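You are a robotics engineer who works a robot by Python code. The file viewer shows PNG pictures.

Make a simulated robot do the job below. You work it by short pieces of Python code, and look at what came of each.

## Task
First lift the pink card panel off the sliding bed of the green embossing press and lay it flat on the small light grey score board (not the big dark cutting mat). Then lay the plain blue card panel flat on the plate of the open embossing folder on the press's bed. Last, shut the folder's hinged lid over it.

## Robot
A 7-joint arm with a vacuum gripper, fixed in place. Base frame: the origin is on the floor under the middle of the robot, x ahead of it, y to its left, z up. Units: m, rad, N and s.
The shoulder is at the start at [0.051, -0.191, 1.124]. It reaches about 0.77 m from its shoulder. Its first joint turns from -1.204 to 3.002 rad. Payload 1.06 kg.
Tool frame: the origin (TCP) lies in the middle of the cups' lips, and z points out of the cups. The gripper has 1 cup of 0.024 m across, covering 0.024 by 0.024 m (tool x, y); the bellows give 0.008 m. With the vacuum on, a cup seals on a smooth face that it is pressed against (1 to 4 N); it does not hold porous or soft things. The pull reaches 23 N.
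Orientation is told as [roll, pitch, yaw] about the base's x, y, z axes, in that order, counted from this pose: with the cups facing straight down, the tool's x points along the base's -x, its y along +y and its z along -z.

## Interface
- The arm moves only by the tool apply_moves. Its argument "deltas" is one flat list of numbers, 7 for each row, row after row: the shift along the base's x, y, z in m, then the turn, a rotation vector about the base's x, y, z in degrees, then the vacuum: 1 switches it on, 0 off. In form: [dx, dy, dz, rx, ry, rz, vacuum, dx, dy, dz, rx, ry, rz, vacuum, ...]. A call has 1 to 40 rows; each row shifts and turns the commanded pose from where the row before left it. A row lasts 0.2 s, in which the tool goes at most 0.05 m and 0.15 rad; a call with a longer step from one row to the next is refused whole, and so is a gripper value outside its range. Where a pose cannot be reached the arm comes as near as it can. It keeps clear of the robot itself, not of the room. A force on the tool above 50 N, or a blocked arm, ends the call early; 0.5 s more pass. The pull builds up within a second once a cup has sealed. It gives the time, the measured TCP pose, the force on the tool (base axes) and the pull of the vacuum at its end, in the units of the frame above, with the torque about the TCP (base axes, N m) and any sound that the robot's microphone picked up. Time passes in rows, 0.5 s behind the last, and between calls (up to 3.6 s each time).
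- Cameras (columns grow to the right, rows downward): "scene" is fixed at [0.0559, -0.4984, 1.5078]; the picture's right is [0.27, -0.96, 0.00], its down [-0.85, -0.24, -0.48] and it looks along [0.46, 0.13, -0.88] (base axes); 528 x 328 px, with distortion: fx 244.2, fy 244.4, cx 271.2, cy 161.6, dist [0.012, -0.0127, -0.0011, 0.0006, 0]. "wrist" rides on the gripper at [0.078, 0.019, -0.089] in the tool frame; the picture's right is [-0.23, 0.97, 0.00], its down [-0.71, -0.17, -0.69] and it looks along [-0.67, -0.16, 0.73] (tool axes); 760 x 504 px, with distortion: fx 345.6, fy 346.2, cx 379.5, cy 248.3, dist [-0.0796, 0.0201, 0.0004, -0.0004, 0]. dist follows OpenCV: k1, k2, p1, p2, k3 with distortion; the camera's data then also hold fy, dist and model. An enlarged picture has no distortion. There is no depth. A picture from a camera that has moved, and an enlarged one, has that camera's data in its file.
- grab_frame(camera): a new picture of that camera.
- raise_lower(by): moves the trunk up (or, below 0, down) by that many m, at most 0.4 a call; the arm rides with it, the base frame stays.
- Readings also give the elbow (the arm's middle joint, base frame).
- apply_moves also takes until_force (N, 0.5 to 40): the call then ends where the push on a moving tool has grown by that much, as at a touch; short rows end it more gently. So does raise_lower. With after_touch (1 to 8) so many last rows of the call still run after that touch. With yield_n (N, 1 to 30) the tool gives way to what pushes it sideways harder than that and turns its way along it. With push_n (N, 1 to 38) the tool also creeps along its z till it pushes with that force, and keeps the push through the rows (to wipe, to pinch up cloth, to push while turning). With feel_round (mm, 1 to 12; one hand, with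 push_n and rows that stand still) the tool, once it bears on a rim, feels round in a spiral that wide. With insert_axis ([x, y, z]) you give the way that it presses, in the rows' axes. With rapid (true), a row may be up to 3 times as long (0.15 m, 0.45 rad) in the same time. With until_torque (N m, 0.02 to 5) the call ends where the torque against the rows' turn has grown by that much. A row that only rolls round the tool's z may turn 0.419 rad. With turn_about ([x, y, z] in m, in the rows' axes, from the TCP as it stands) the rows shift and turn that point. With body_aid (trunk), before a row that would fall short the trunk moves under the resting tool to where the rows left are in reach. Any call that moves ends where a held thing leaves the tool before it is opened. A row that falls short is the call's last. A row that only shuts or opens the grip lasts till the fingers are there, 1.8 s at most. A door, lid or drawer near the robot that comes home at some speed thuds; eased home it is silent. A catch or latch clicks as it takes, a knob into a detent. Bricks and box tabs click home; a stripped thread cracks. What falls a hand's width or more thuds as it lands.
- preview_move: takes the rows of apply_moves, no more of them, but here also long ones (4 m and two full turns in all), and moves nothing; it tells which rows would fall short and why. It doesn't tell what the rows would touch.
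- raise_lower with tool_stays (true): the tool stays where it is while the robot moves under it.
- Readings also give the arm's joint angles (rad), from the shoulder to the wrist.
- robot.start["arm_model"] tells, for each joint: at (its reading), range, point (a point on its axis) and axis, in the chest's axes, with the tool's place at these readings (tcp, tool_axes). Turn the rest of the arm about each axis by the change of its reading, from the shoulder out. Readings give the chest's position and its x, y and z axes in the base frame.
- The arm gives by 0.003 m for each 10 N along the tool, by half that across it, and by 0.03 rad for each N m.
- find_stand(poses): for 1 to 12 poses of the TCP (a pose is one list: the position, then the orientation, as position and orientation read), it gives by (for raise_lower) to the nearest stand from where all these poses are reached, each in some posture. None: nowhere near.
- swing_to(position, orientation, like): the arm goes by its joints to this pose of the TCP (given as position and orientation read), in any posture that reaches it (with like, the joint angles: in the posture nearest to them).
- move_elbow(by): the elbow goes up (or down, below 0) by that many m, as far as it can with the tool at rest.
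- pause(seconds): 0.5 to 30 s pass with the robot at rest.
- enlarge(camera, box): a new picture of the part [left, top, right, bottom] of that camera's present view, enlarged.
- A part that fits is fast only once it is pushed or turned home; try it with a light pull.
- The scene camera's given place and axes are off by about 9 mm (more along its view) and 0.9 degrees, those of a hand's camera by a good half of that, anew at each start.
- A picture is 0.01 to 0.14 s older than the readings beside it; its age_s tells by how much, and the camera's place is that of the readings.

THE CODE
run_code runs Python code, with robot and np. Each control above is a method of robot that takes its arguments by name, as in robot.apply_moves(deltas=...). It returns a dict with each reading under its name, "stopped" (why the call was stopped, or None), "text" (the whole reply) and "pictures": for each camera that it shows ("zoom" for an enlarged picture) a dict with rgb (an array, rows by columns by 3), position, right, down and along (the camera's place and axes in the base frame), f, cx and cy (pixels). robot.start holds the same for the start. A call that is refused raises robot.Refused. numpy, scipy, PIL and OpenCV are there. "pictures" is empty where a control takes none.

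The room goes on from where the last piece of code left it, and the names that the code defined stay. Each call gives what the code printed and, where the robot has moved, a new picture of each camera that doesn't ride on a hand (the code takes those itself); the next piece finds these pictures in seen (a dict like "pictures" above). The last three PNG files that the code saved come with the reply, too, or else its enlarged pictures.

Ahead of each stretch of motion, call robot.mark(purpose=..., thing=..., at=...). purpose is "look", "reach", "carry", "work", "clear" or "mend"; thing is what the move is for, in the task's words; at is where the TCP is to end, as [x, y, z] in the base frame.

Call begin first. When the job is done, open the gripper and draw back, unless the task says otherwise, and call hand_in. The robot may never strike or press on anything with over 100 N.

Request:
begin()

```text
The code runs in /workdir/runs/start0.
t: 0.0
position: [0.195, -0.2755, 1.1258]
orientation: [0.0, 0.001, -0.003]
force: [0.4, -0.5, 0.4]
torque: [0.0, 0.01, -0.01]
pull: 0.0
joint angles: [0.88, 1.791, 0.19, 2.295, -0.942, 1.909, -2.339]
elbow: [0.0419, -0.4839, 1.1988]
trunk travel left (down, up): [-0.415, 0.077]
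chest position: [0.0328, 0.0008, 1.1315]
chest axes: [[0.9205, -0.0002, -0.3907], [0.0002, 1.0, 0.0], [0.3907, -0.0001, 0.9205]]
at 0 s; pictures: scene
```

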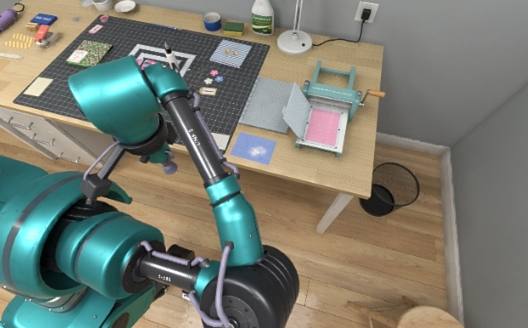

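```python
print(robot.start.keys())
print(robot.start['arm_model'])
for k,v in robot.start['pictures'].items():
    print(k,{a:b for a,b in v.items() if a!='rgb'})
from PIL import Image
z1=robot.enlarge(camera='scene',box=[220,50,400,180])
z2=robot.enlarge(camera='scene',box=[275,80,365,160])
w=robot.grab_frame(camera='wrist')
print(z1['text'],w['text'])
Image.fromarray(z1['pictures']['zoom']['rgb']).save('z1.png')
Image.fromarray(z2['pictures']['zoom']['rgb']).save('z2.png')
Image.fromarray(w['pictures']['wrist']['rgb']).save('w.png')
for p in (z1['pictures']['zoom'],z2['pictures']['zoom'],w['pictures']['wrist']):
    print(p['rgb'].shape,{a:b for a,b in p.items() if a!='rgb'})
```

```text
dict_keys(['stopped', 'text', 't', 'position', 'orientation', 'force', 'torque', 'pull', 'joint angles', 'elbow', 'trunk travel left (down, up)', 'chest position', 'chest axes', 'pictures', 'arm_model'])
{'at': [0.87965, 1.79123, 0.19042, 2.29581, -0.94318, 1.90869, -2.33857], 'range': [[-1.15192, 2.96706], [-0.40143, 2.56563], [-2.56563, 2.56563], [0.03491, 2.51327], [-2.86234, 2.86234], [-2.00713, 2.00713], [-3.00197, 3.00197]], 'point': [[0.02, -0.1244, 0.0], [0.02, -0.1914, 0.0], [0.0048, -0.2797, 0.0126], [-0.0169, -0.4845, 0.0672], [0.0309, -0.4443, 0.1369], [0.0812, -0.2747, 0.2266], [0.1028, -0.2746, 0.176]], 'axis': [[0.0, -1.0, 0.0], [-0.6374, 0.0, -0.7705], [-0.1685, -0.9758, 0.1394], [-0.859, 0.2147, 0.4649], [0.4736, 0.6781, 0.562], [-0.6618, 0.6951, -0.2809], [0.3912, 0.0006, -0.9203]], 'slides': [False, False, False, False, False, False, False], 'tcp': [0.1528, -0.2746, 0.0582], 'tool_axes': [[-0.9203, 0.0007, -0.3912], [0.0005, 1.0, 0.0008], [0.3912, 0.0006, -0.9203]]}
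scene {'position': array([ 0.0559, -0.4984,  1.5078]), 'right': array([ 0.2714, -0.9625,  0.    ]), 'down': array([-0.8453, -0.2384, -0.4781]), 'along': array([ 0.4602,  0.1298, -0.8783]), 'f': 244.2, 'cx': 271.2, 'cy': 161.6, 'fy': 244.4, 'dist': array([ 0.012 , -0.0127, -0.0011,  0.0006,  0.    ]), 'model': 'radial', 'age_s': 0.094}
wrist {'position': array([ 0.1187, -0.2556,  1.2148]), 'right': array([2.365e-01, 9.716e-01, 1.000e-04]), 'down': array([ 0.7086, -0.1725,  0.6843]), 'along': array([ 0.6648, -0.1618, -0.7293]), 'f': 345.6, 'cx': 379.5, 'cy': 248.3, 'fy': 346.2, 'dist': array([-0.0796,  0.0201,  0.0004, -0.0004,  0.    ]), 'model': 'radial', 'age_s': 0.093}
2.54 times; it has an f, cx and cy of its own taken
(328, 528, 3) {'position': array([ 0.0559, -0.4984,  1.5078]), 'right': array([ 0.2714, -0.9625,  0.    ]), 'down': array([-0.8453, -0.2384, -0.4781]), 'along': array([ 0.4602,  0.1298, -0.8783]), 'f': 619.3, 'cx': 166.0, 'cy': 281.7, 'age_s': 0.094}
(328, 528, 3) {'position': array([ 0.0559, -0.4984,  1.5078]), 'right': array([ 0.2714, -0.9625,  0.    ]), 'down': array([-0.8453, -0.2384, -0.4781]), 'along': array([ 0.4602,  0.1298, -0.8783]), 'f': 1004.5, 'cx': 63.5, 'cy': 334.6, 'age_s': 0.094}
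(504, 760, 3) {'position': array([ 0.1187, -0.2556,  1.2148]), 'right': array([2.365e-01, 9.716e-01, 1.000e-04]), 'down': array([ 0.7086, -0.1725,  0.6843]), 'along': array([ 0.6648, -0.1618, -0.7293]), 'f': 345.6, 'cx': 379.5, 'cy': 248.3, 'fy': 346.2, 'dist': array([-0.0796,  0.0201,  0.0004, -0.0004,  0.    ]), 'model': 'radial', 'age_s': 0.093}
at 0 s; pictures: z1.png, z2.png, w.png
```

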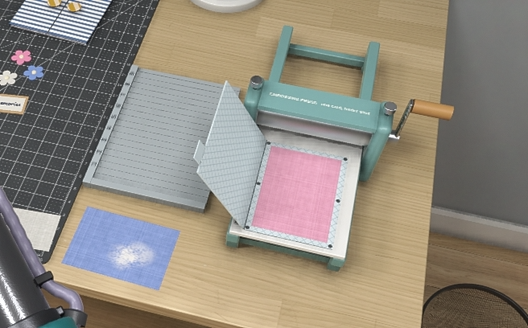

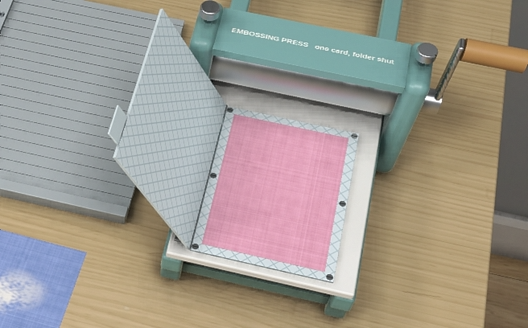

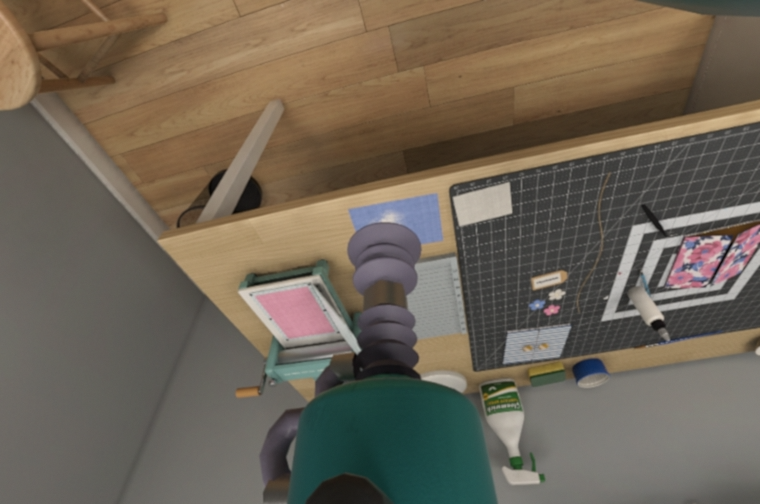

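```python
import cv2
def zoom(cam,box,name=None,up=2):
    p=robot.enlarge(camera=cam,box=box)['pictures']['zoom']
    if name:
        im=Image.fromarray(p['rgb']); im=im.resize((im.width*up,im.height*up),Image.LANCZOS); im.save(name)
    print(name,p['rgb'].shape,p['f'],p['cx'],p['cy'])
    return p
sb=zoom('scene',[218,120,298,175],'a.png')
wb=zoom('wrist',[330,175,470,265],'b.png',1)
wp=zoom('wrist',[225,250,395,390],'c.png',2)
```

```text
a.png (328, 528, 3) 1460.3 342.9 248.2
b.png (505, 760, 3) 1862.4 267.8 405.8
c.png (505, 760, 3) 1213.6 630.9 -6.0
at 0 s; pictures: a.png, b.png, c.png
```

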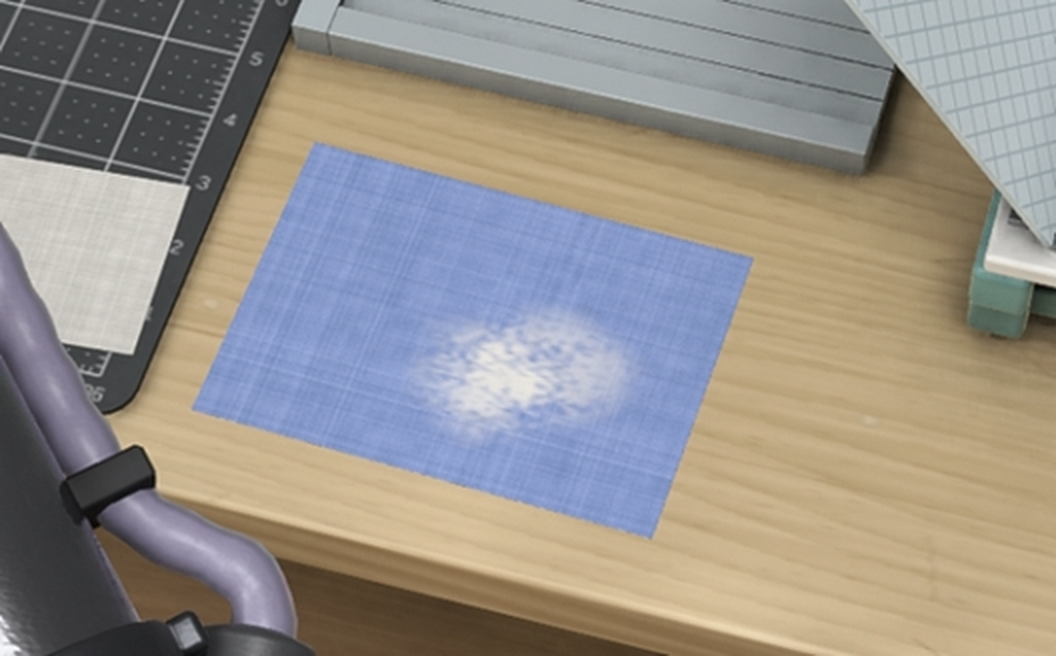

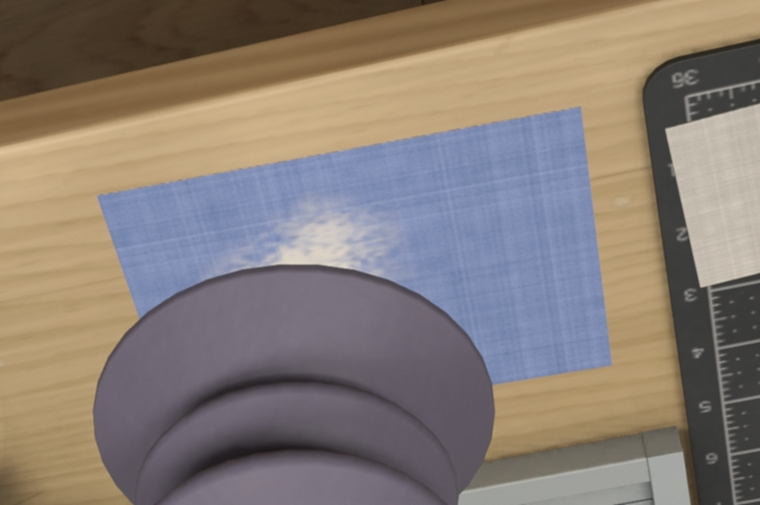

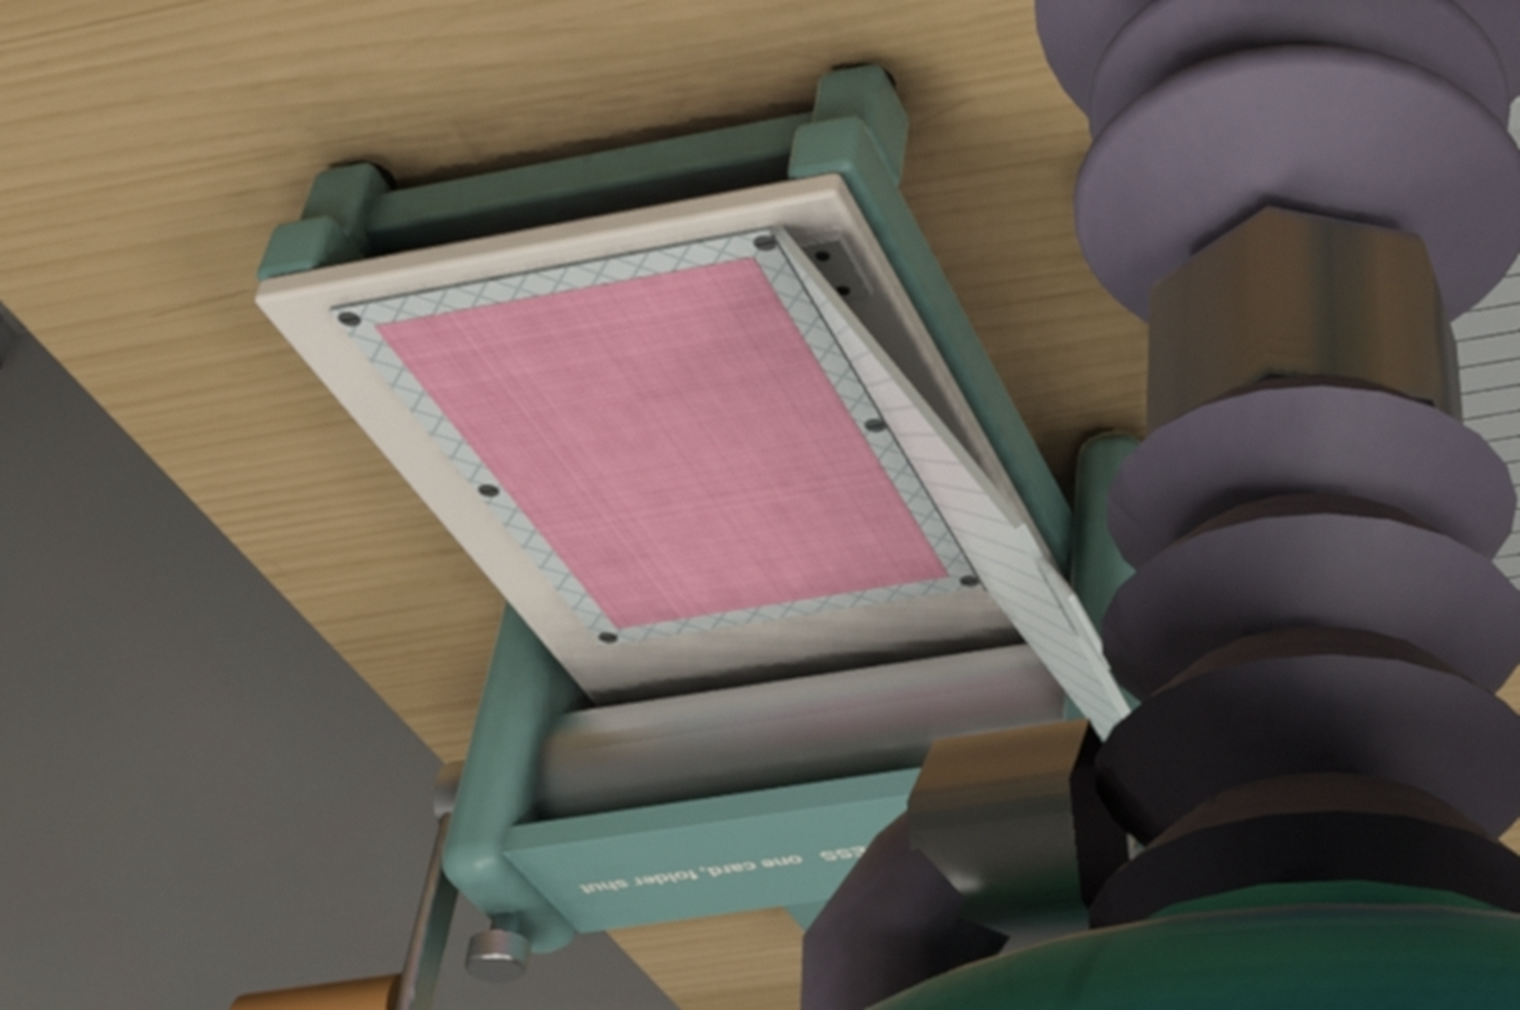

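```python
sp=zoom('scene',[282,100,362,155],'a.png')
sl=zoom('scene',[262,78,342,145],'b.png')
ss=zoom('scene',[230,72,320,138],'c.png')
```

```text
a.png (328, 528, 3) 1460.3 -39.1 367.3
b.png (328, 528, 3) 1199.3 113.0 409.4
c.png (328, 528, 3) 1219.4 245.1 446.0
at 0 s; pictures: a.png, b.png, c.png
```

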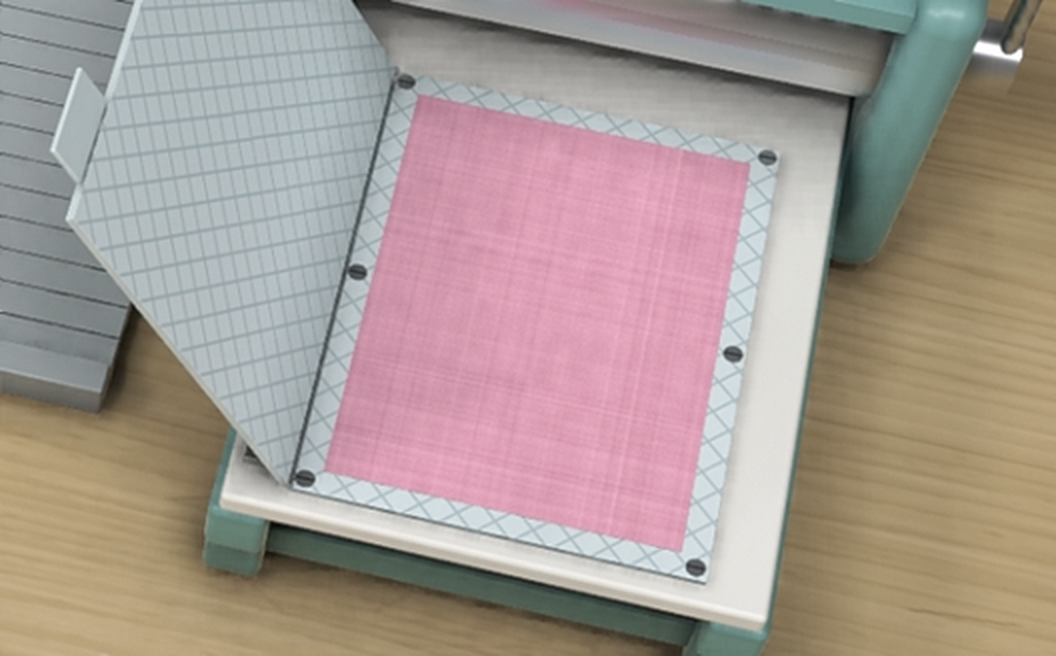

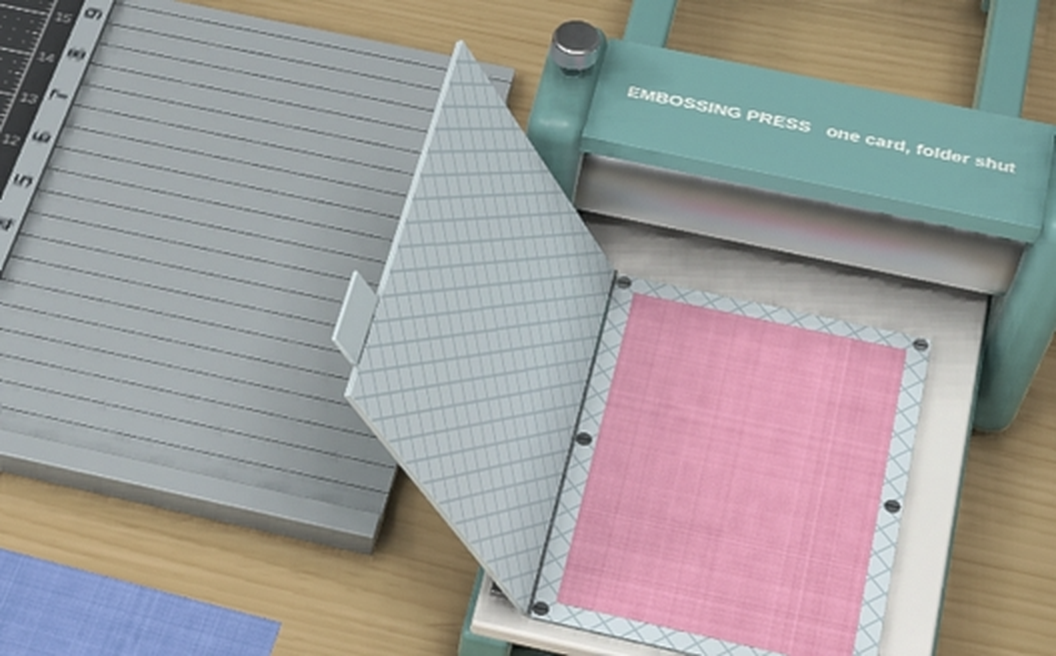

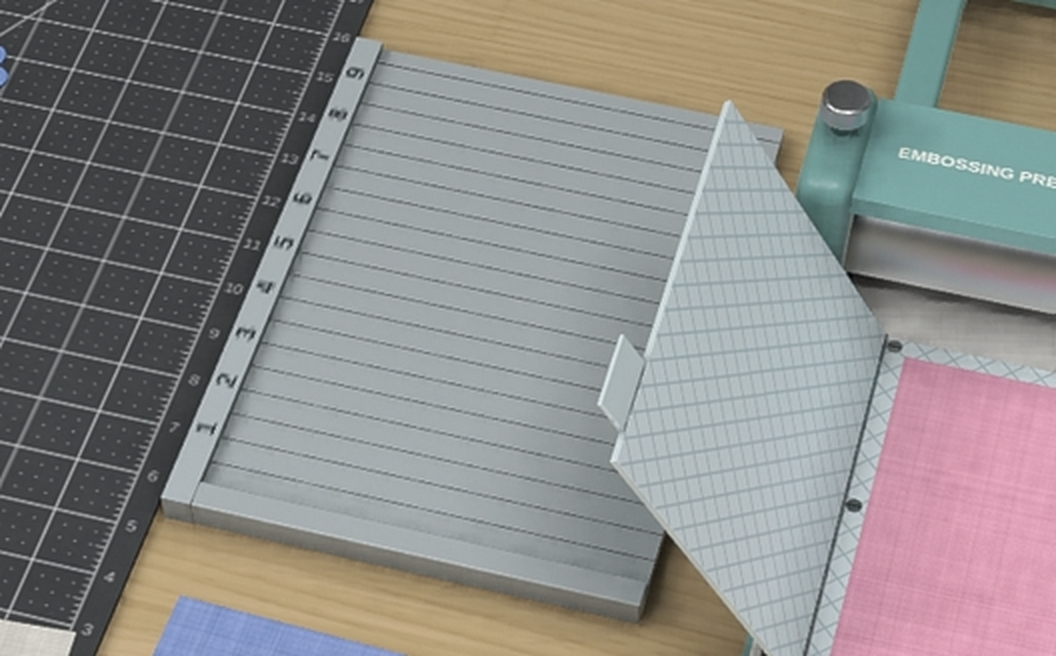

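```python
np.set_printoptions(precision=4,suppress=True)
def ray(p,uv,up=1):
    u=(uv[0]+0.5)/up-0.5; v=(uv[1]+0.5)/up-0.5
    if 'dist' in p:
        K=np.array([[p['f'],0,p['cx']],[0,p['fy'],p['cy']],[0,0,1]])
        x,y=cv2.undistortPoints(np.array([[[u,v]]],float),K,np.array(p['dist']))[0,0]
    else:
        x=(u-p['cx'])/p['f']; y=(v-p['cy'])/p['f']
    d=p['along']+x*p['right']+y*p['down']
    return np.array(p['position']),d/np.linalg.norm(d)
def tri(*rs):
    A=np.zeros((3,3));b=np.zeros(3)
    for o,d in rs:
        M=np.eye(3)-np.outer(d,d);A+=M;b+=M@o
    X=np.linalg.solve(A,b)
    return X,[round(float(np.linalg.norm(np.cross(X-o,d))),4) for o,d in rs]
def onz(r,z):
    o,d=r; return o+d*(z-o[2])/d[2]
def proj(p,X,up=1):
    v=np.array(X)-p['position']; x=v@p['right']/(v@p['along']); y=v@p['down']/(v@p['along'])
    if 'dist' in p:
        k1,k2,p1,p2,k3=p['dist']; r2=x*x+y*y; s=1+k1*r2+k2*r2*r2
        x,y=x*s+2*p1*x*y+p2*(r2+2*x*x), y*s+p1*(r2+2*y*y)+2*p2*x*y
    return (np.array([p['cx']+p['f']*x,p['cy']+p.get('fy',p['f'])*y])+0.5)*up-0.5
S=dict(sNL=(305,479),sML=(357,272),sFL=(406,81),sFR=(767,157),sMR=(733,354),sNR=(696,567),pNL=(325,470),pFL=(418,95),pFR=(750,163),pNR=(682,551))
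W=dict(sNL=(764,243),sML=(875,425),sFL=(969,580),sFR=(608,637),sMR=(489,490),sNR=(349,318),pNL=(756,257),pFL=(947,575),pFR=(619,629),pNR=(376,325))
sc=1520/1520
for k in S: print(k,*tri(ray(sp,S[k],2),ray(wp,W[k],2)))
SB=dict(NL=(192,408),FL=(316,142),FR=(754,258),NR=(653,540)); WB=dict(NL=(581,106),FL=(611,365),NR=(98,196))
for k in WB: print('b',k,*tri(ray(sb,SB[k],2),ray(wb,WB[k],1)))
print('lid near top',*tri(ray(sp,(68,219),2),ray(wp,(1020,524),2)))
print('board NL top',*tri(ray(sb,(293,27),2),ray(wb,(679,452),1)))
```

```text
sNL [ 0.5195 -0.4775  0.8306] [0.0021, 0.0021]
sML [ 0.5942 -0.4767  0.8303] [0.0023, 0.0023]
sFL [ 0.6693 -0.4761  0.8295] [0.0024, 0.0024]
sFR [ 0.6678 -0.5846  0.8323] [0.0028, 0.0028]
sMR [ 0.5935 -0.5853  0.8325] [0.0027, 0.0027]
sNR [ 0.5191 -0.5861  0.8329] [0.0022, 0.0022]
pNL [ 0.5251 -0.4822  0.8293] [0.0022, 0.0022]
pFL [ 0.664  -0.4807  0.8306] [0.0024, 0.0024]
pFR [ 0.6646 -0.58    0.832 ] [0.0031, 0.0031]
pNR [ 0.5239 -0.5817  0.832 ] [0.0024, 0.0024]
b NL [ 0.4349 -0.2401  0.7647] [0.0004, 0.0004]
b FL [ 0.5349 -0.2436  0.7662] [0.0012, 0.0012]
b NR [ 0.428  -0.3834  0.7698] [0.0014, 0.0014]
lid near top [ 0.517  -0.4057  0.9235] [0.0024, 0.0024]
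board NL top [ 0.5654 -0.2269  0.7801] [0.0014, 0.0014]
at 0 s; pictures: none, as the robot has not moved
```

```python
for k in SB: print('blue',k,onz(ray(sb,SB[k],2),0.767))
for k,uv in dict(l=(412,378),t=(560,305),r=(637,372),b=(478,442),tl=(450,320),c=(520,372)).items(): print('scuff',k,onz(ray(sb,uv,2),0.767))
for k,uv in dict(NLin=(203,482),FLin=(383,48),FR=(783,129),NRin=(648,582),NRout=(641,604),NLout=(161,497)).items(): print('board',k,onz(ray(ss,uv,2),0.778))
for k,uv in dict(hN=(291,487),hF=(396,67),FR=(781,148),NR=(706,583)).items(): print('plate',k,onz(ray(sp,uv,2),0.831))
for k,uv in dict(N=(346,394),F=(460,41)).items(): print('lid top',k,onz(ray(sl,uv,2),0.9235))
for k,uv in dict(N=(333,338),F=(356,271)).items(): print('tab top',k,onz(ray(sl,uv,2),0.933))
for yaw in (0,-0.4,-0.8,0.4):
    poses=[[0.594,-0.531,0.831,0,0,yaw],[0.594,-0.531,0.97,0,0,yaw],[0.68,-0.32,0.775,0,0,yaw],[0.5,-0.285,0.766,0,0,yaw]]
    print(yaw,robot.find_stand(poses=poses)['text'])
```

```text
blue NL [ 0.4333 -0.2411  0.767 ]
blue FL [ 0.5332 -0.2448  0.767 ]
blue FR [ 0.5287 -0.3863  0.767 ]
blue NR [ 0.4279 -0.3836  0.767 ]
scuff l [ 0.4605 -0.3001  0.767 ]
scuff t [ 0.4968 -0.3347  0.767 ]
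scuff r [ 0.4806 -0.3635  0.767 ]
scuff b [ 0.4451 -0.3255  0.767 ]
scuff tl [ 0.4828 -0.3047  0.767 ]
scuff c [ 0.4712 -0.3302  0.767 ]
board NLin [ 0.5777 -0.2391  0.778 ]
board FLin [ 0.8146 -0.2374  0.778 ]
board FR [ 0.8145 -0.4092  0.778 ]
board NRin [ 0.5785 -0.4108  0.778 ]
board NRout [ 0.5683 -0.4108  0.778 ]
board NLout [ 0.5668 -0.2263  0.778 ]
plate hN [ 0.5134 -0.4753  0.831 ]
plate hF [ 0.6699 -0.4736  0.831 ]
plate FR [ 0.6702 -0.5895  0.831 ]
plate NR [ 0.5135 -0.5904  0.831 ]
lid top N [ 0.5151 -0.407   0.9235]
lid top F [ 0.6707 -0.4067  0.9235]
tab top N [ 0.5275 -0.3993  0.933 ]
tab top F [ 0.5553 -0.3995  0.933 ]
0 by: None
-0.4 by: None
-0.8 by: None
0.4 by: None
at 0 s; pictures: scene
```

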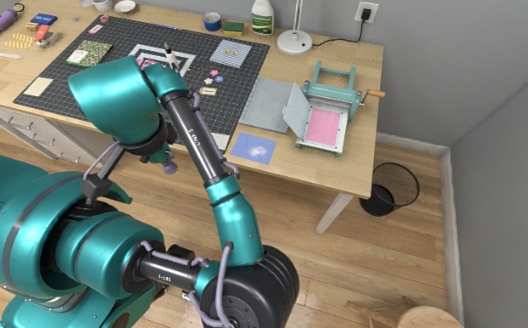

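```python
g=zoom('scene',[55,45,215,215],'a.png')
g2=zoom('scene',[0,0,270,130],'b.png')
g3=zoom('wrist',[310,205,460,305],'c.png',1)
```

```text
a.png (328, 528, 3) 471.7 527.3 224.7
b.png (328, 528, 3) 468.8 530.2 331.8
c.png (505, 760, 3) 1736.6 351.7 218.2
at 0 s; pictures: a.png, b.png, c.png
```

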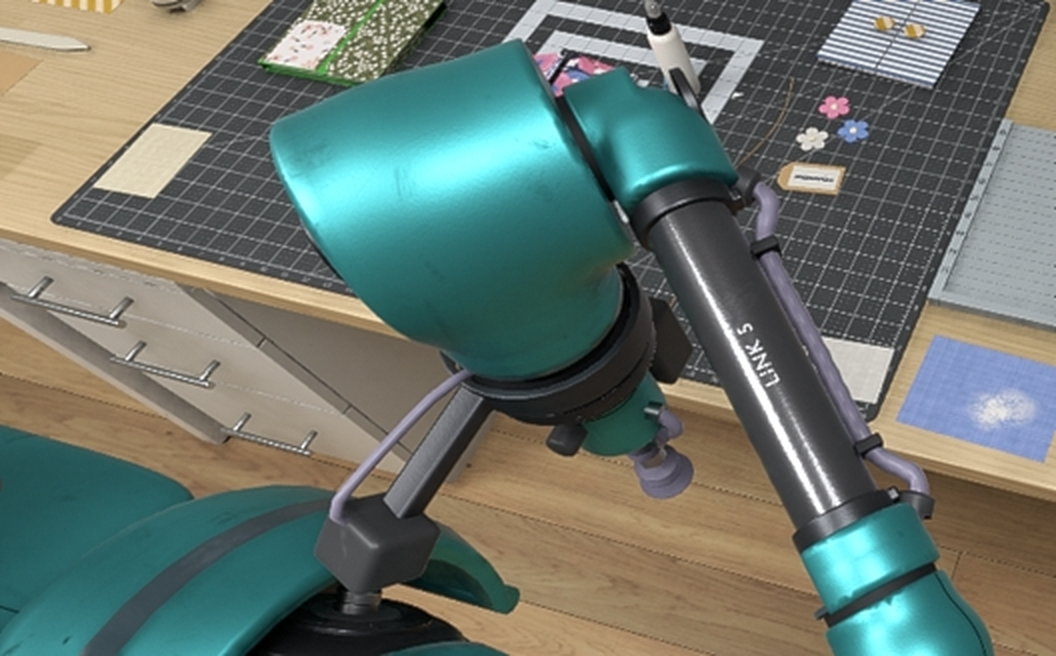

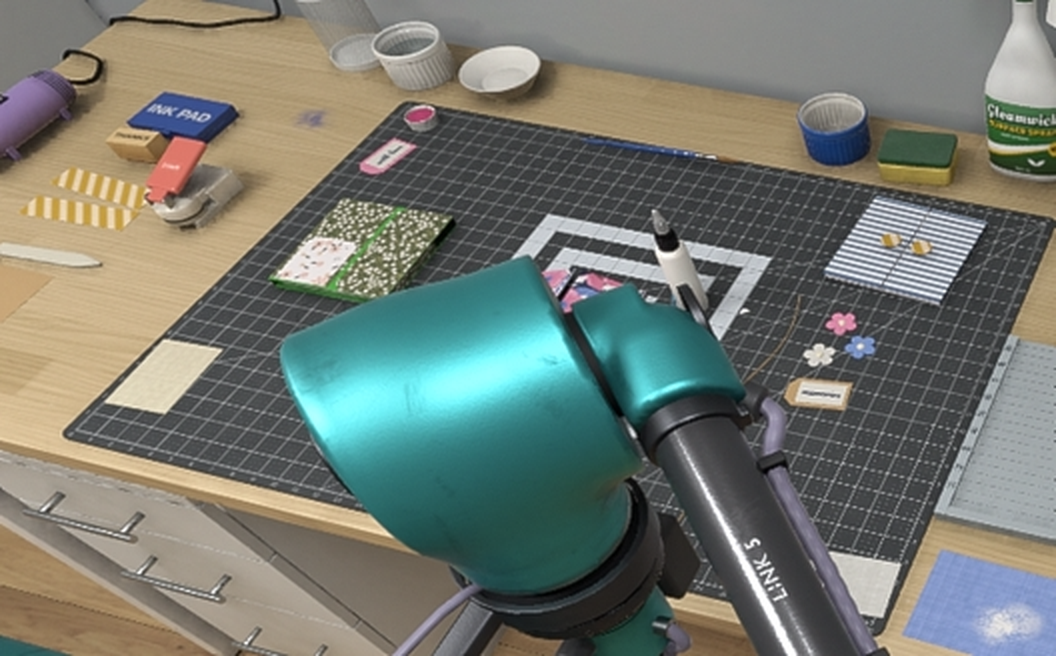

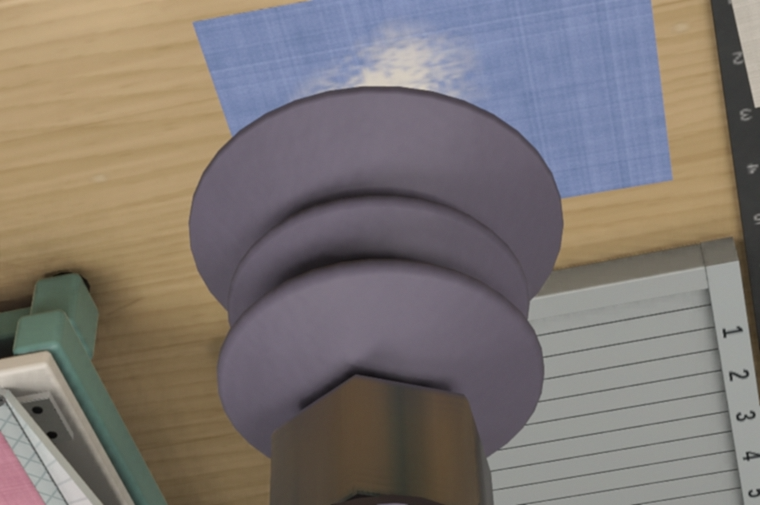

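```python
def fs(*poses):
    r=robot.find_stand(poses=[list(map(float,p)) for p in poses]); return r.get('by')
for P in ([0.594,-0.531,0.831],[0.57,-0.531,0.831],[0.55,-0.531,0.831],[0.54,-0.52,0.831],[0.594,-0.531,0.97],[0.55,-0.531,0.97],[0.68,-0.32,0.775],[0.65,-0.32,0.775],[0.62,-0.31,0.775],[0.5,-0.285,0.766]):
    print(P,[fs(P+[0,0,y]) for y in (0,-0.8,0.8)])
r=robot.preview_move(deltas=[0.594-0.195,-0.531+0.2755,0.831-1.1258,0,0,0,0]);print(r)
```

```text
[0.594, -0.531, 0.831] [None, None, None]
[0.57, -0.531, 0.831] [None, None, None]
[0.55, -0.531, 0.831] [None, None, None]
[0.54, -0.52, 0.831] [-0.2, -0.2, -0.2]
[0.594, -0.531, 0.97] [None, None, None]
[0.55, -0.531, 0.97] [None, None, None]
[0.68, -0.32, 0.775] [None, None, None]
[0.65, -0.32, 0.775] [-0.3, -0.3, -0.3]
[0.62, -0.31, 0.775] [-0.3, -0.3, -0.3]
[0.5, -0.285, 0.766] [-0.1, -0.1, -0.1]
{'stopped': None, 'text': 'would fall short: row 1 (row 1: joint 7 at its end (1 is at the shoulder); short by 0.253 m and 0.0 rad; no clear posture reaches the last pose from here; with body_aid the robot looks for a place from which the rows are in reach)', 'would fall short': 'row 1 (row 1: joint 7 at its end (1 is at the shoulder); short by 0.253 m and 0.0 rad; no clear posture reaches the last pose from here; with body_aid the robot looks for a place from which the rows are in reach)', 'pictures': {}}
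at 0 s; pictures: scene
```

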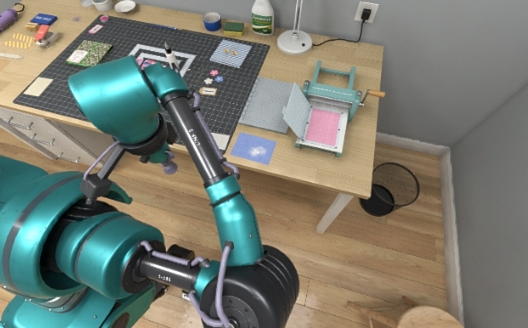

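```python
import time
t0=time.time()
for z in (0.831,0.88,0.95):
  for y in (-0.50,-0.515,-0.53,-0.55):
    print(z,y,[(x,fs([x,y,z,0,0,0])) for x in (0.53,0.54,0.55,0.56,0.57,0.58)])
print(time.time()-t0)
for P in ([0.56,-0.52,0.831],[0.575,-0.52,0.831],[0.594,-0.531,0.831]):
  for yaw in (-60,60):
    r=robot.preview_move(deltas=[P[0]-0.195,P[1]+0.2755,P[2]-1.1258,0,0,yaw,0]);print(P,yaw,r['text'])
```

```text
0.831 -0.5 [(0.53, -0.2), (0.54, -0.2), (0.55, -0.2), (0.56, None), (0.57, None), (0.58, None)]
0.831 -0.515 [(0.53, -0.2), (0.54, -0.2), (0.55, None), (0.56, None), (0.57, None), (0.58, None)]
0.831 -0.53 [(0.53, -0.2), (0.54, None), (0.55, None), (0.56, None), (0.57, None), (0.58, None)]
0.831 -0.55 [(0.53, None), (0.54, None), (0.55, None), (0.56, None), (0.57, None), (0.58, None)]
0.88 -0.5 [(0.53, -0.1), (0.54, -0.1), (0.55, None), (0.56, None), (0.57, None), (0.58, None)]
0.88 -0.515 [(0.53, -0.1), (0.54, None), (0.55, None), (0.56, None), (0.57, None), (0.58, None)]
0.88 -0.53 [(0.53, None), (0.54, None), (0.55, None), (0.56, None), (0.57, None), (0.58, None)]
0.88 -0.55 [(0.53, None), (0.54, None), (0.55, None), (0.56, None), (0.57, None), (0.58, None)]
0.95 -0.5 [(0.53, -0.1), (0.54, None), (0.55, None), (0.56, None), (0.57, None), (0.58, None)]
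0.95 -0.515 [(0.53, None), (0.54, None), (0.55, None), (0.56, None), (0.57, None), (0.58, None)]
0.95 -0.53 [(0.53, None), (0.54, None), (0.55, None), (0.56, None), (0.57, None), (0.58, None)]
0.95 -0.55 [(0.53, None), (0.54, None), (0.55, None), (0.56, None), (0.57, None), (0.58, None)]
7.859591245651245
[0.56, -0.52, 0.831] -60 would fall short: row 1 (row 1: the arm is stretched; short by 0.035 m and 0.07 rad; the last pose is in reach with the trunk moved by -0.1 m; with body_aid the robot looks for a place from which the rows are in reach)
[0.56, -0.52, 0.831] 60 would fall short: row 1 (row 1: joint 7 at its end (1 is at the shoulder); short by 0.369 m and 0.733 rad; the last pose is in reach with the trunk moved by -0.1 m; with body_aid the robot looks for a place from which the rows are in reach)
[0.575, -0.52, 0.831] -60 would fall short: row 1 (row 1: joint 1 at its end (1 is at the shoulder); short by 0.046 m and 0.087 rad; the last pose is in reach with the trunk moved by -0.15 m; with body_aid the robot looks for a place from which the rows are in reach)
[0.575, -0.52, 0.831] 60 would fall short: row 1 (row 1: joint 7 at its end (1 is at the shoulder); short by 0.378 m and 0.733 rad; the last pose is in reach with the trunk moved by -0.15 m; with body_aid the robot looks for a place from which the rows are in reach)
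[0.594, -0.531, 0.831] -60 would fall short: row 1 (row 1: joint 1 at its end (1 is at the shoulder); short by 0.068 m and 0.122 rad; no clear posture reaches the last pose from here; with body_aid the robot looks for a place from which the rows are in reach)
[0.594, -0.531, 0.831] 60 would fall short: row 1 (row 1: joint 7 at its end (1 is at the shoulder); short by 0.393 m and 0.733 rad; no clear posture reaches the last pose from here; with body_aid the robot looks for a place from which the rows are in reach)
at 0 s; pictures: scene
```

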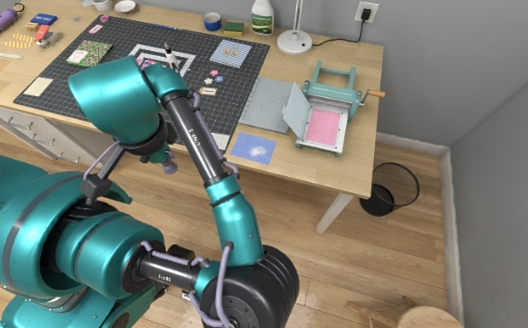

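```python
import re
def pv(P,yaw=-60):
    r=robot.preview_move(deltas=[P[0]-0.195,P[1]+0.2755,P[2]-1.1258,0,0,yaw,0])['text']
    m=re.search(r'trunk moved by (-?[\d.]+)',r)
    if m: return float(m.group(1))
    if 'no clear posture' in r: return None
    if 'lean' in r: return 'lean'
    return r[:200] if 'short by' in r else 0
for z in (0.831,0.88,0.95):
    print(z,[(x,pv([x,-0.52,z])) for x in (0.54,0.55,0.56,0.57,0.58,0.59,0.60)])
for z in (0.775,0.85,0.95):
    print(z,[(x,pv([x,-0.31,z])) for x in (0.62,0.64,0.66,0.67,0.68,0.69,0.70)])
```

```text
0.831 [(0.54, -0.05), (0.55, -0.05), (0.56, -0.1), (0.57, -0.1), (0.58, -0.2), (0.59, None), (0.6, None)]
0.88 [(0.54, 'would fall short: row 1 (row 1: joint 1 at its end (1 is at the shoulder); short by 0.009 m and 0.017 rad; another posture of the arm reaches the last pose; with body_aid the robot looks for a place f'), (0.55, -0.05), (0.56, -0.05), (0.57, -0.15), (0.58, None), (0.59, None), (0.6, None)]
0.95 [(0.54, 'would fall short: row 1 (row 1: the arm is stretched; short by 0.006 m and 0.017 rad; another posture of the arm reaches the last pose; with body_aid the robot looks for a place from which the rows ar'), (0.55, -0.05), (0.56, None), (0.57, None), (0.58, None), (0.59, None), (0.6, None)]
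0.775 [(0.62, -0.05), (0.64, -0.1), (0.66, -0.15), (0.67, -0.2), (0.68, -0.25), (0.69, None), (0.7, None)]
0.85 [(0.62, 'would fall short: row 1 (row 1: joint 1, 2 at its end (1 is at the shoulder); short by 0.036 m and 0.07 rad; another posture of the arm reaches the last pose; with body_aid the robot looks for a place'), (0.64, -0.05), (0.66, -0.15), (0.67, None), (0.68, None), (0.69, None), (0.7, None)]
0.95 [(0.62, 'would fall short: row 1 (row 1: joint 2 at its end (1 is at the shoulder); short by 0.029 m and 0.07 rad; another posture of the arm reaches the last pose; with body_aid the robot looks for a place fr'), (0.64, -0.05), (0.66, None), (0.67, None), (0.68, None), (0.69, None), (0.7, None)]
at 0 s; pictures: scene
```

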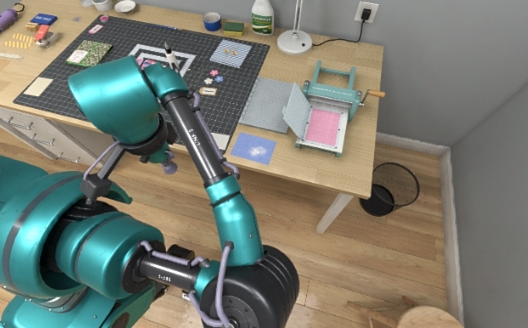

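```python
from scipy.spatial.transform import Rotation as Rot
views=[]
def keep(r,name=None):
    w=robot.grab_frame(camera='wrist')['pictures']['wrist']
    views.append((dict(position=np.array(r['position']),orientation=np.array(r['orientation'])),w))
    if name: Image.fromarray(w['rgb']).save(name)
    return w
w0=keep(robot.start)
robot.mark(purpose='reach',thing='pink card panel',at=[0.556,-0.521,0.831])
r=robot.raise_lower(by=-0.15); print(r['text'])
w1=keep(r,'a.png')
```

```text
t: 2.3
position: [0.1965, -0.2739, 0.9769]
orientation: [0.002, 0.001, -0.003]
force: [0.7, 0.8, 0.5]
torque: [0.0, -0.01, -0.02]
pull: 0.0
joint angles: [1.307, 1.7, 0.086, 2.365, -0.885, 2.009, -2.231]
elbow: [0.0737, -0.49, 1.0264]
trunk travel left (down, up): [-0.265, 0.227]
chest position: [0.0635, -0.0006, 0.9873]
chest axes: [[0.8212, 0.0, -0.5706], [0.0, 1.0, 0.0], [0.5706, 0.0, 0.8212]]
at 2 s; pictures: scene, a.png
```

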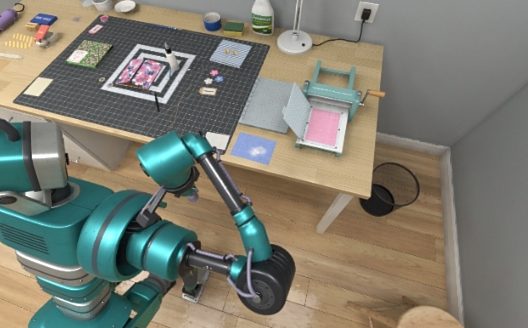

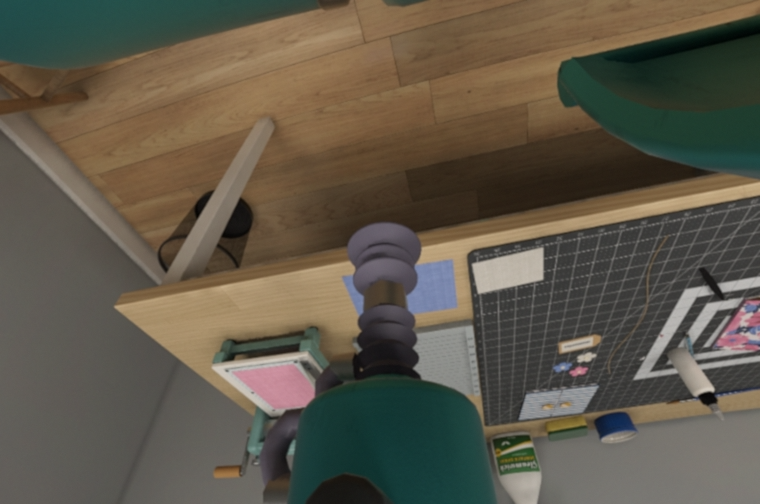

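```python
AM=robot.start['arm_model']
R0=np.diag([-1.,1,-1])
def Rtool(o): return Rot.from_euler('xyz',o).as_matrix()@R0
def fk(q,st):
    C=np.array(st['chest axes']).T; c=np.array(st['chest position'])
    R=np.eye(3); t=np.zeros(3); pts=[]; axs=[]
    for i in range(7):
        p=np.array(AM['point'][i]); a=np.array(AM['axis'][i]); a=a/np.linalg.norm(a)
        pts.append(c+C@(R@p+t)); axs.append(C@R@a)
        Ri=Rot.from_rotvec(a*(q[i]-AM['at'][i])).as_matrix()
        t=R@(p-Ri@p)+t; R=R@Ri
    return c+C@(R@np.array(AM['tcp'])+t), C@R@np.array(AM['tool_axes']).T, np.array(pts), np.array(axs)
cur=r
print(fk(cur['joint angles'],cur))
cmdP=np.array(cur['position']); cmdR=Rot.from_euler('xyz',cur['orientation'])
from scipy.interpolate import PchipInterpolator
def path(wps,vac,vmax=0.035,wmax=0.13,start=None):
    """wps: list of (pos, [roll,pitch,yaw] deg, yaw unwrapped). smooth rows"""
    P0,E0=start if start is not None else (cmdP,cmdE)
    Q=np.array([np.r_[P0,E0]]+[np.r_[p,e] for p,e in wps],float)
    seg=np.maximum(np.linalg.norm(np.diff(Q[:,:3],axis=0),axis=1)/vmax,np.radians(np.linalg.norm(np.diff(Q[:,3:],axis=0),axis=1))/wmax)
    s=np.r_[0,np.cumsum(np.maximum(seg,1e-3))]; f=PchipInterpolator(s,Q)
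    n=max(2,int(np.ceil(s[-1]))+1)
    while True:
        wgt=np.ones(n)
        if n>=4: wgt[0]=wgt[-1]=0.45
        if n>=8: wgt[1]=wgt[-2]=0.8
        u=np.r_[0,np.cumsum(wgt)]/wgt.sum()*s[-1]; X=f(u); rows=[]
        for a,b in zip(X[:-1],X[1:]):
            dr=(Rot.from_euler('xyz',b[3:],degrees=True)*Rot.from_euler('xyz',a[3:],degrees=True).inv()).as_rotvec(degrees=True)
            rows.append(np.r_[b[:3]-a[:3],dr,vac])
        rows=np.array(rows)
        if np.linalg.norm(rows[:,:3],axis=1).max()<0.049 and np.radians(np.linalg.norm(rows[:,3:6],axis=1).max())<0.148: return rows,X
        n+=1
cmdE=np.degrees(cur['orientation'])
def fl(rows): return [float(v) for v in np.array(rows).ravel()]
rows,X=path([([0.36,-0.40,0.965],[0,0,-85]),([0.50,-0.505,0.925],[0,0,-165]),([0.552,-0.521,0.885],[0,0,-180])],0)
print(len(rows)); print(X)
print(robot.preview_move(deltas=fl(rows)+[0.004,0,-0.06,0,0,0,0])['text'])
for dx in (0.01,0.015,0.02,0.025): print(dx,robot.preview_move(deltas=fl(rows)+[dx,0,-0.06,0,0,0,0])['text'])
print('bridge front right',*tri(ray(sl,(1034,228),2),ray(wp,(505,855),2)))
```

```text
(array([ 0.1957, -0.275 ,  0.9778]), array([[-1.    , -0.0002,  0.0006],
       [-0.0003,  1.    ,  0.0006],
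       [-0.0006,  0.0005, -1.    ]]), array([[ 0.0799, -0.125 ,  0.9759],
       [ 0.0799, -0.192 ,  0.9759],
       [ 0.0725, -0.2817,  0.9848],
       [ 0.0753, -0.4908,  1.026 ],
       [ 0.1375, -0.4468,  1.0803],
       [ 0.1956, -0.2751,  1.1607],
       [ 0.1957, -0.275 ,  1.1057]]), array([[ 0.    , -1.    ,  0.    ],
       [-0.765 ,  0.    , -0.644 ],
       [-0.083 , -0.9917,  0.0986],
       [-0.702 ,  0.1284,  0.7005],
       [ 0.5548,  0.7151,  0.4251],
       [-0.79  ,  0.6131, -0.0002],
       [ 0.0006,  0.0006, -1.    ]]))
26
[[   0.1965   -0.2739    0.9769    0.1146    0.0573   -0.1719]
 [   0.2032   -0.2791    0.9769    0.1078    0.0539   -3.4748]
 [   0.2149   -0.2883    0.9767    0.0959    0.048    -9.3468]
 [   0.2296   -0.2997    0.9763    0.0813    0.0407  -16.6867]
 [   0.2441   -0.3109    0.9757    0.0673    0.0336  -24.0266]
 [   0.2584   -0.3221    0.9749    0.054     0.027   -31.3665]
 [   0.2727   -0.3331    0.9739    0.0417    0.0208  -38.7064]
 [   0.2869   -0.344     0.9727    0.0305    0.0153  -46.0464]
 [   0.3009   -0.3548    0.9715    0.0208    0.0104  -53.3863]
 [   0.3148   -0.3655    0.9701    0.0126    0.0063  -60.7262]
 [   0.3286   -0.3761    0.9686    0.0063    0.0032  -68.0661]
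 [   0.3423   -0.3865    0.9671    0.0021    0.001   -75.406 ]
 [   0.3559   -0.3969    0.9655    0.0001    0.0001  -82.746 ]
 [   0.369    -0.4071    0.9639    0.        0.      -90.0859]
 [   0.3812   -0.4173    0.9621    0.        0.      -97.4258]
 [   0.3927   -0.4274    0.9601    0.        0.     -104.7657]
 [   0.4038   -0.4375    0.9578    0.        0.     -112.1057]
 [   0.4148   -0.4475    0.9551    0.        0.     -119.4456]
 [   0.426    -0.4573    0.952     0.        0.     -126.7855]
 [   0.4377   -0.467     0.9483    0.        0.     -134.1255]
 [   0.4503   -0.4764    0.944     0.        0.     -141.4654]
 [   0.464    -0.4856    0.939     0.        0.     -148.8053]
 [   0.4792   -0.4946    0.9332    0.        0.     -156.1452]
 [   0.4962   -0.5033    0.9265    0.        0.     -163.4852]
 [   0.5177   -0.5114    0.9136    0.        0.     -170.8251]
 [   0.5395   -0.5176    0.8954    0.        0.     -176.697 ]
 [   0.552    -0.521     0.885     0.        0.     -180.    ]]
every row is in reach
0.01 every row is in reach
0.015 every row is in reach
0.02 would fall short: row 27 (row 27: joint 2 at its end (1 is at the shoulder); short by 0.005 m and 0.0 rad; another posture of the arm reaches the last pose; with body_aid the robot looks for a place from which the rows are in reach)
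0.025 would fall short: row 27 (row 27: joint 2 at its end (1 is at the shoulder); short by 0.021 m and 0.0 rad; the last pose is in reach with the trunk moved by -0.05 m; with body_aid the robot looks for a place from which the rows are in reach)
bridge front right [ 0.6764 -0.6068  0.8911] [0.0035, 0.0035]
at 2 s; pictures: scene
```

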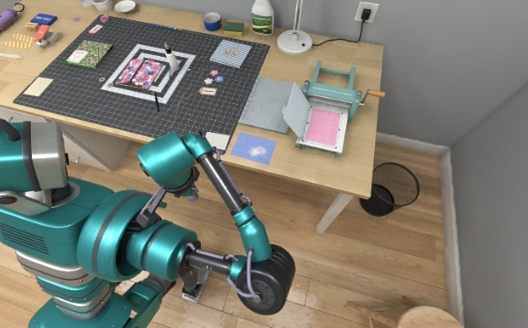

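```python
def go(wps,vac,check=True,**kw):
    global cmdP,cmdE,cur
    pk={k:kw.pop(k) for k in ('vmax','wmax') if k in kw}
    rows,X=path(wps,vac,**pk)
    if check:
        t=robot.preview_move(deltas=fl(rows))['text']
        if 'every row' not in t: print('NOT RUN',t); return None
    cur=robot.apply_moves(deltas=fl(rows),**kw); print(cur['text'])
    if cur['stopped']: print('STOPPED',cur['stopped']); cmdP=np.array(cur['position'])
    else: cmdP=X[-1,:3].copy()
    cmdE=X[-1,3:].copy()
    return cur
robot.mark(purpose='reach',thing='pink card panel',at=[0.554,-0.521,0.831])
go([([0.36,-0.40,0.965],[0,0,-85]),([0.50,-0.505,0.925],[0,0,-165]),([0.552,-0.521,0.875],[0,0,-180])],0)
w2=keep(cur,'a.png')
```

```text
t: 7.9
position: [0.5514, -0.5207, 0.8747]
orientation: [-0.001, -0.006, -3.139]
force: [0.1, 0.3, 0.4]
torque: [0.03, 0.0, 0.03]
pull: 0.1
joint angles: [-0.583, 2.424, 0.028, 0.302, -0.276, 1.571, -0.674]
elbow: [0.3037, -0.3895, 1.0295]
joints allow a turn about the tool's z of: [3.665, -2.269]
trunk travel left (down, up): [-0.265, 0.227]
chest position: [0.0634, -0.0006, 0.987]
chest axes: [[0.8211, 0.0, -0.5708], [0.0, 1.0, 0.0], [0.5708, 0.0, 0.8211]]
at 8 s; pictures: scene, a.png
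```

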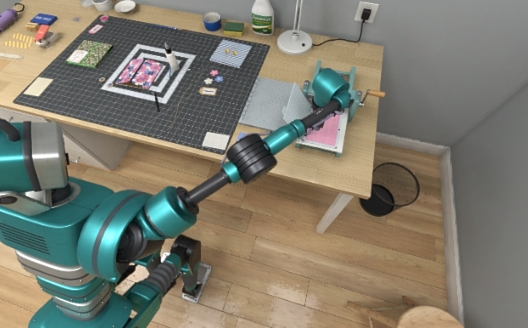

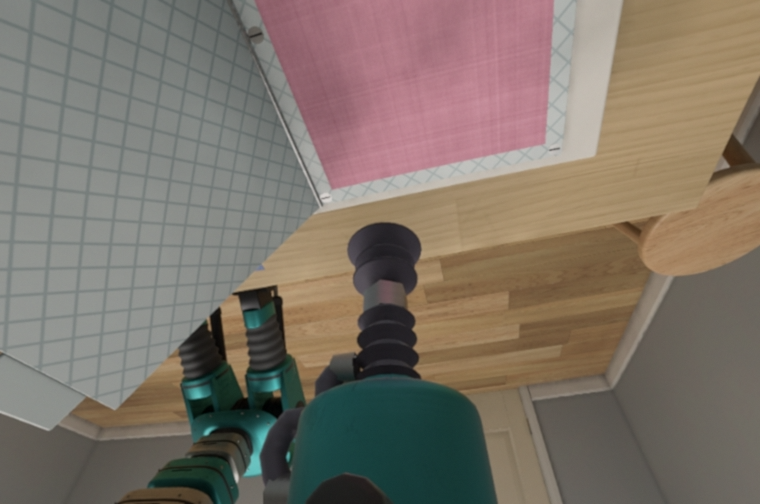

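```python
st2=cur
h1=zoom('wrist',[230,0,590,230],'a.png',2)
h2=zoom('wrist',[0,290,240,450],'b.png',1)
h3=zoom('scene',[220,50,400,180],'c.png',2)
```

```text
a.png (505, 760, 3) 688.6 313.2 533.4
b.png (505, 760, 3) 975.1 1158.8 -114.5
c.png (328, 528, 3) 619.3 166.0 281.7
at 8 s; pictures: a.png, b.png, c.png
```

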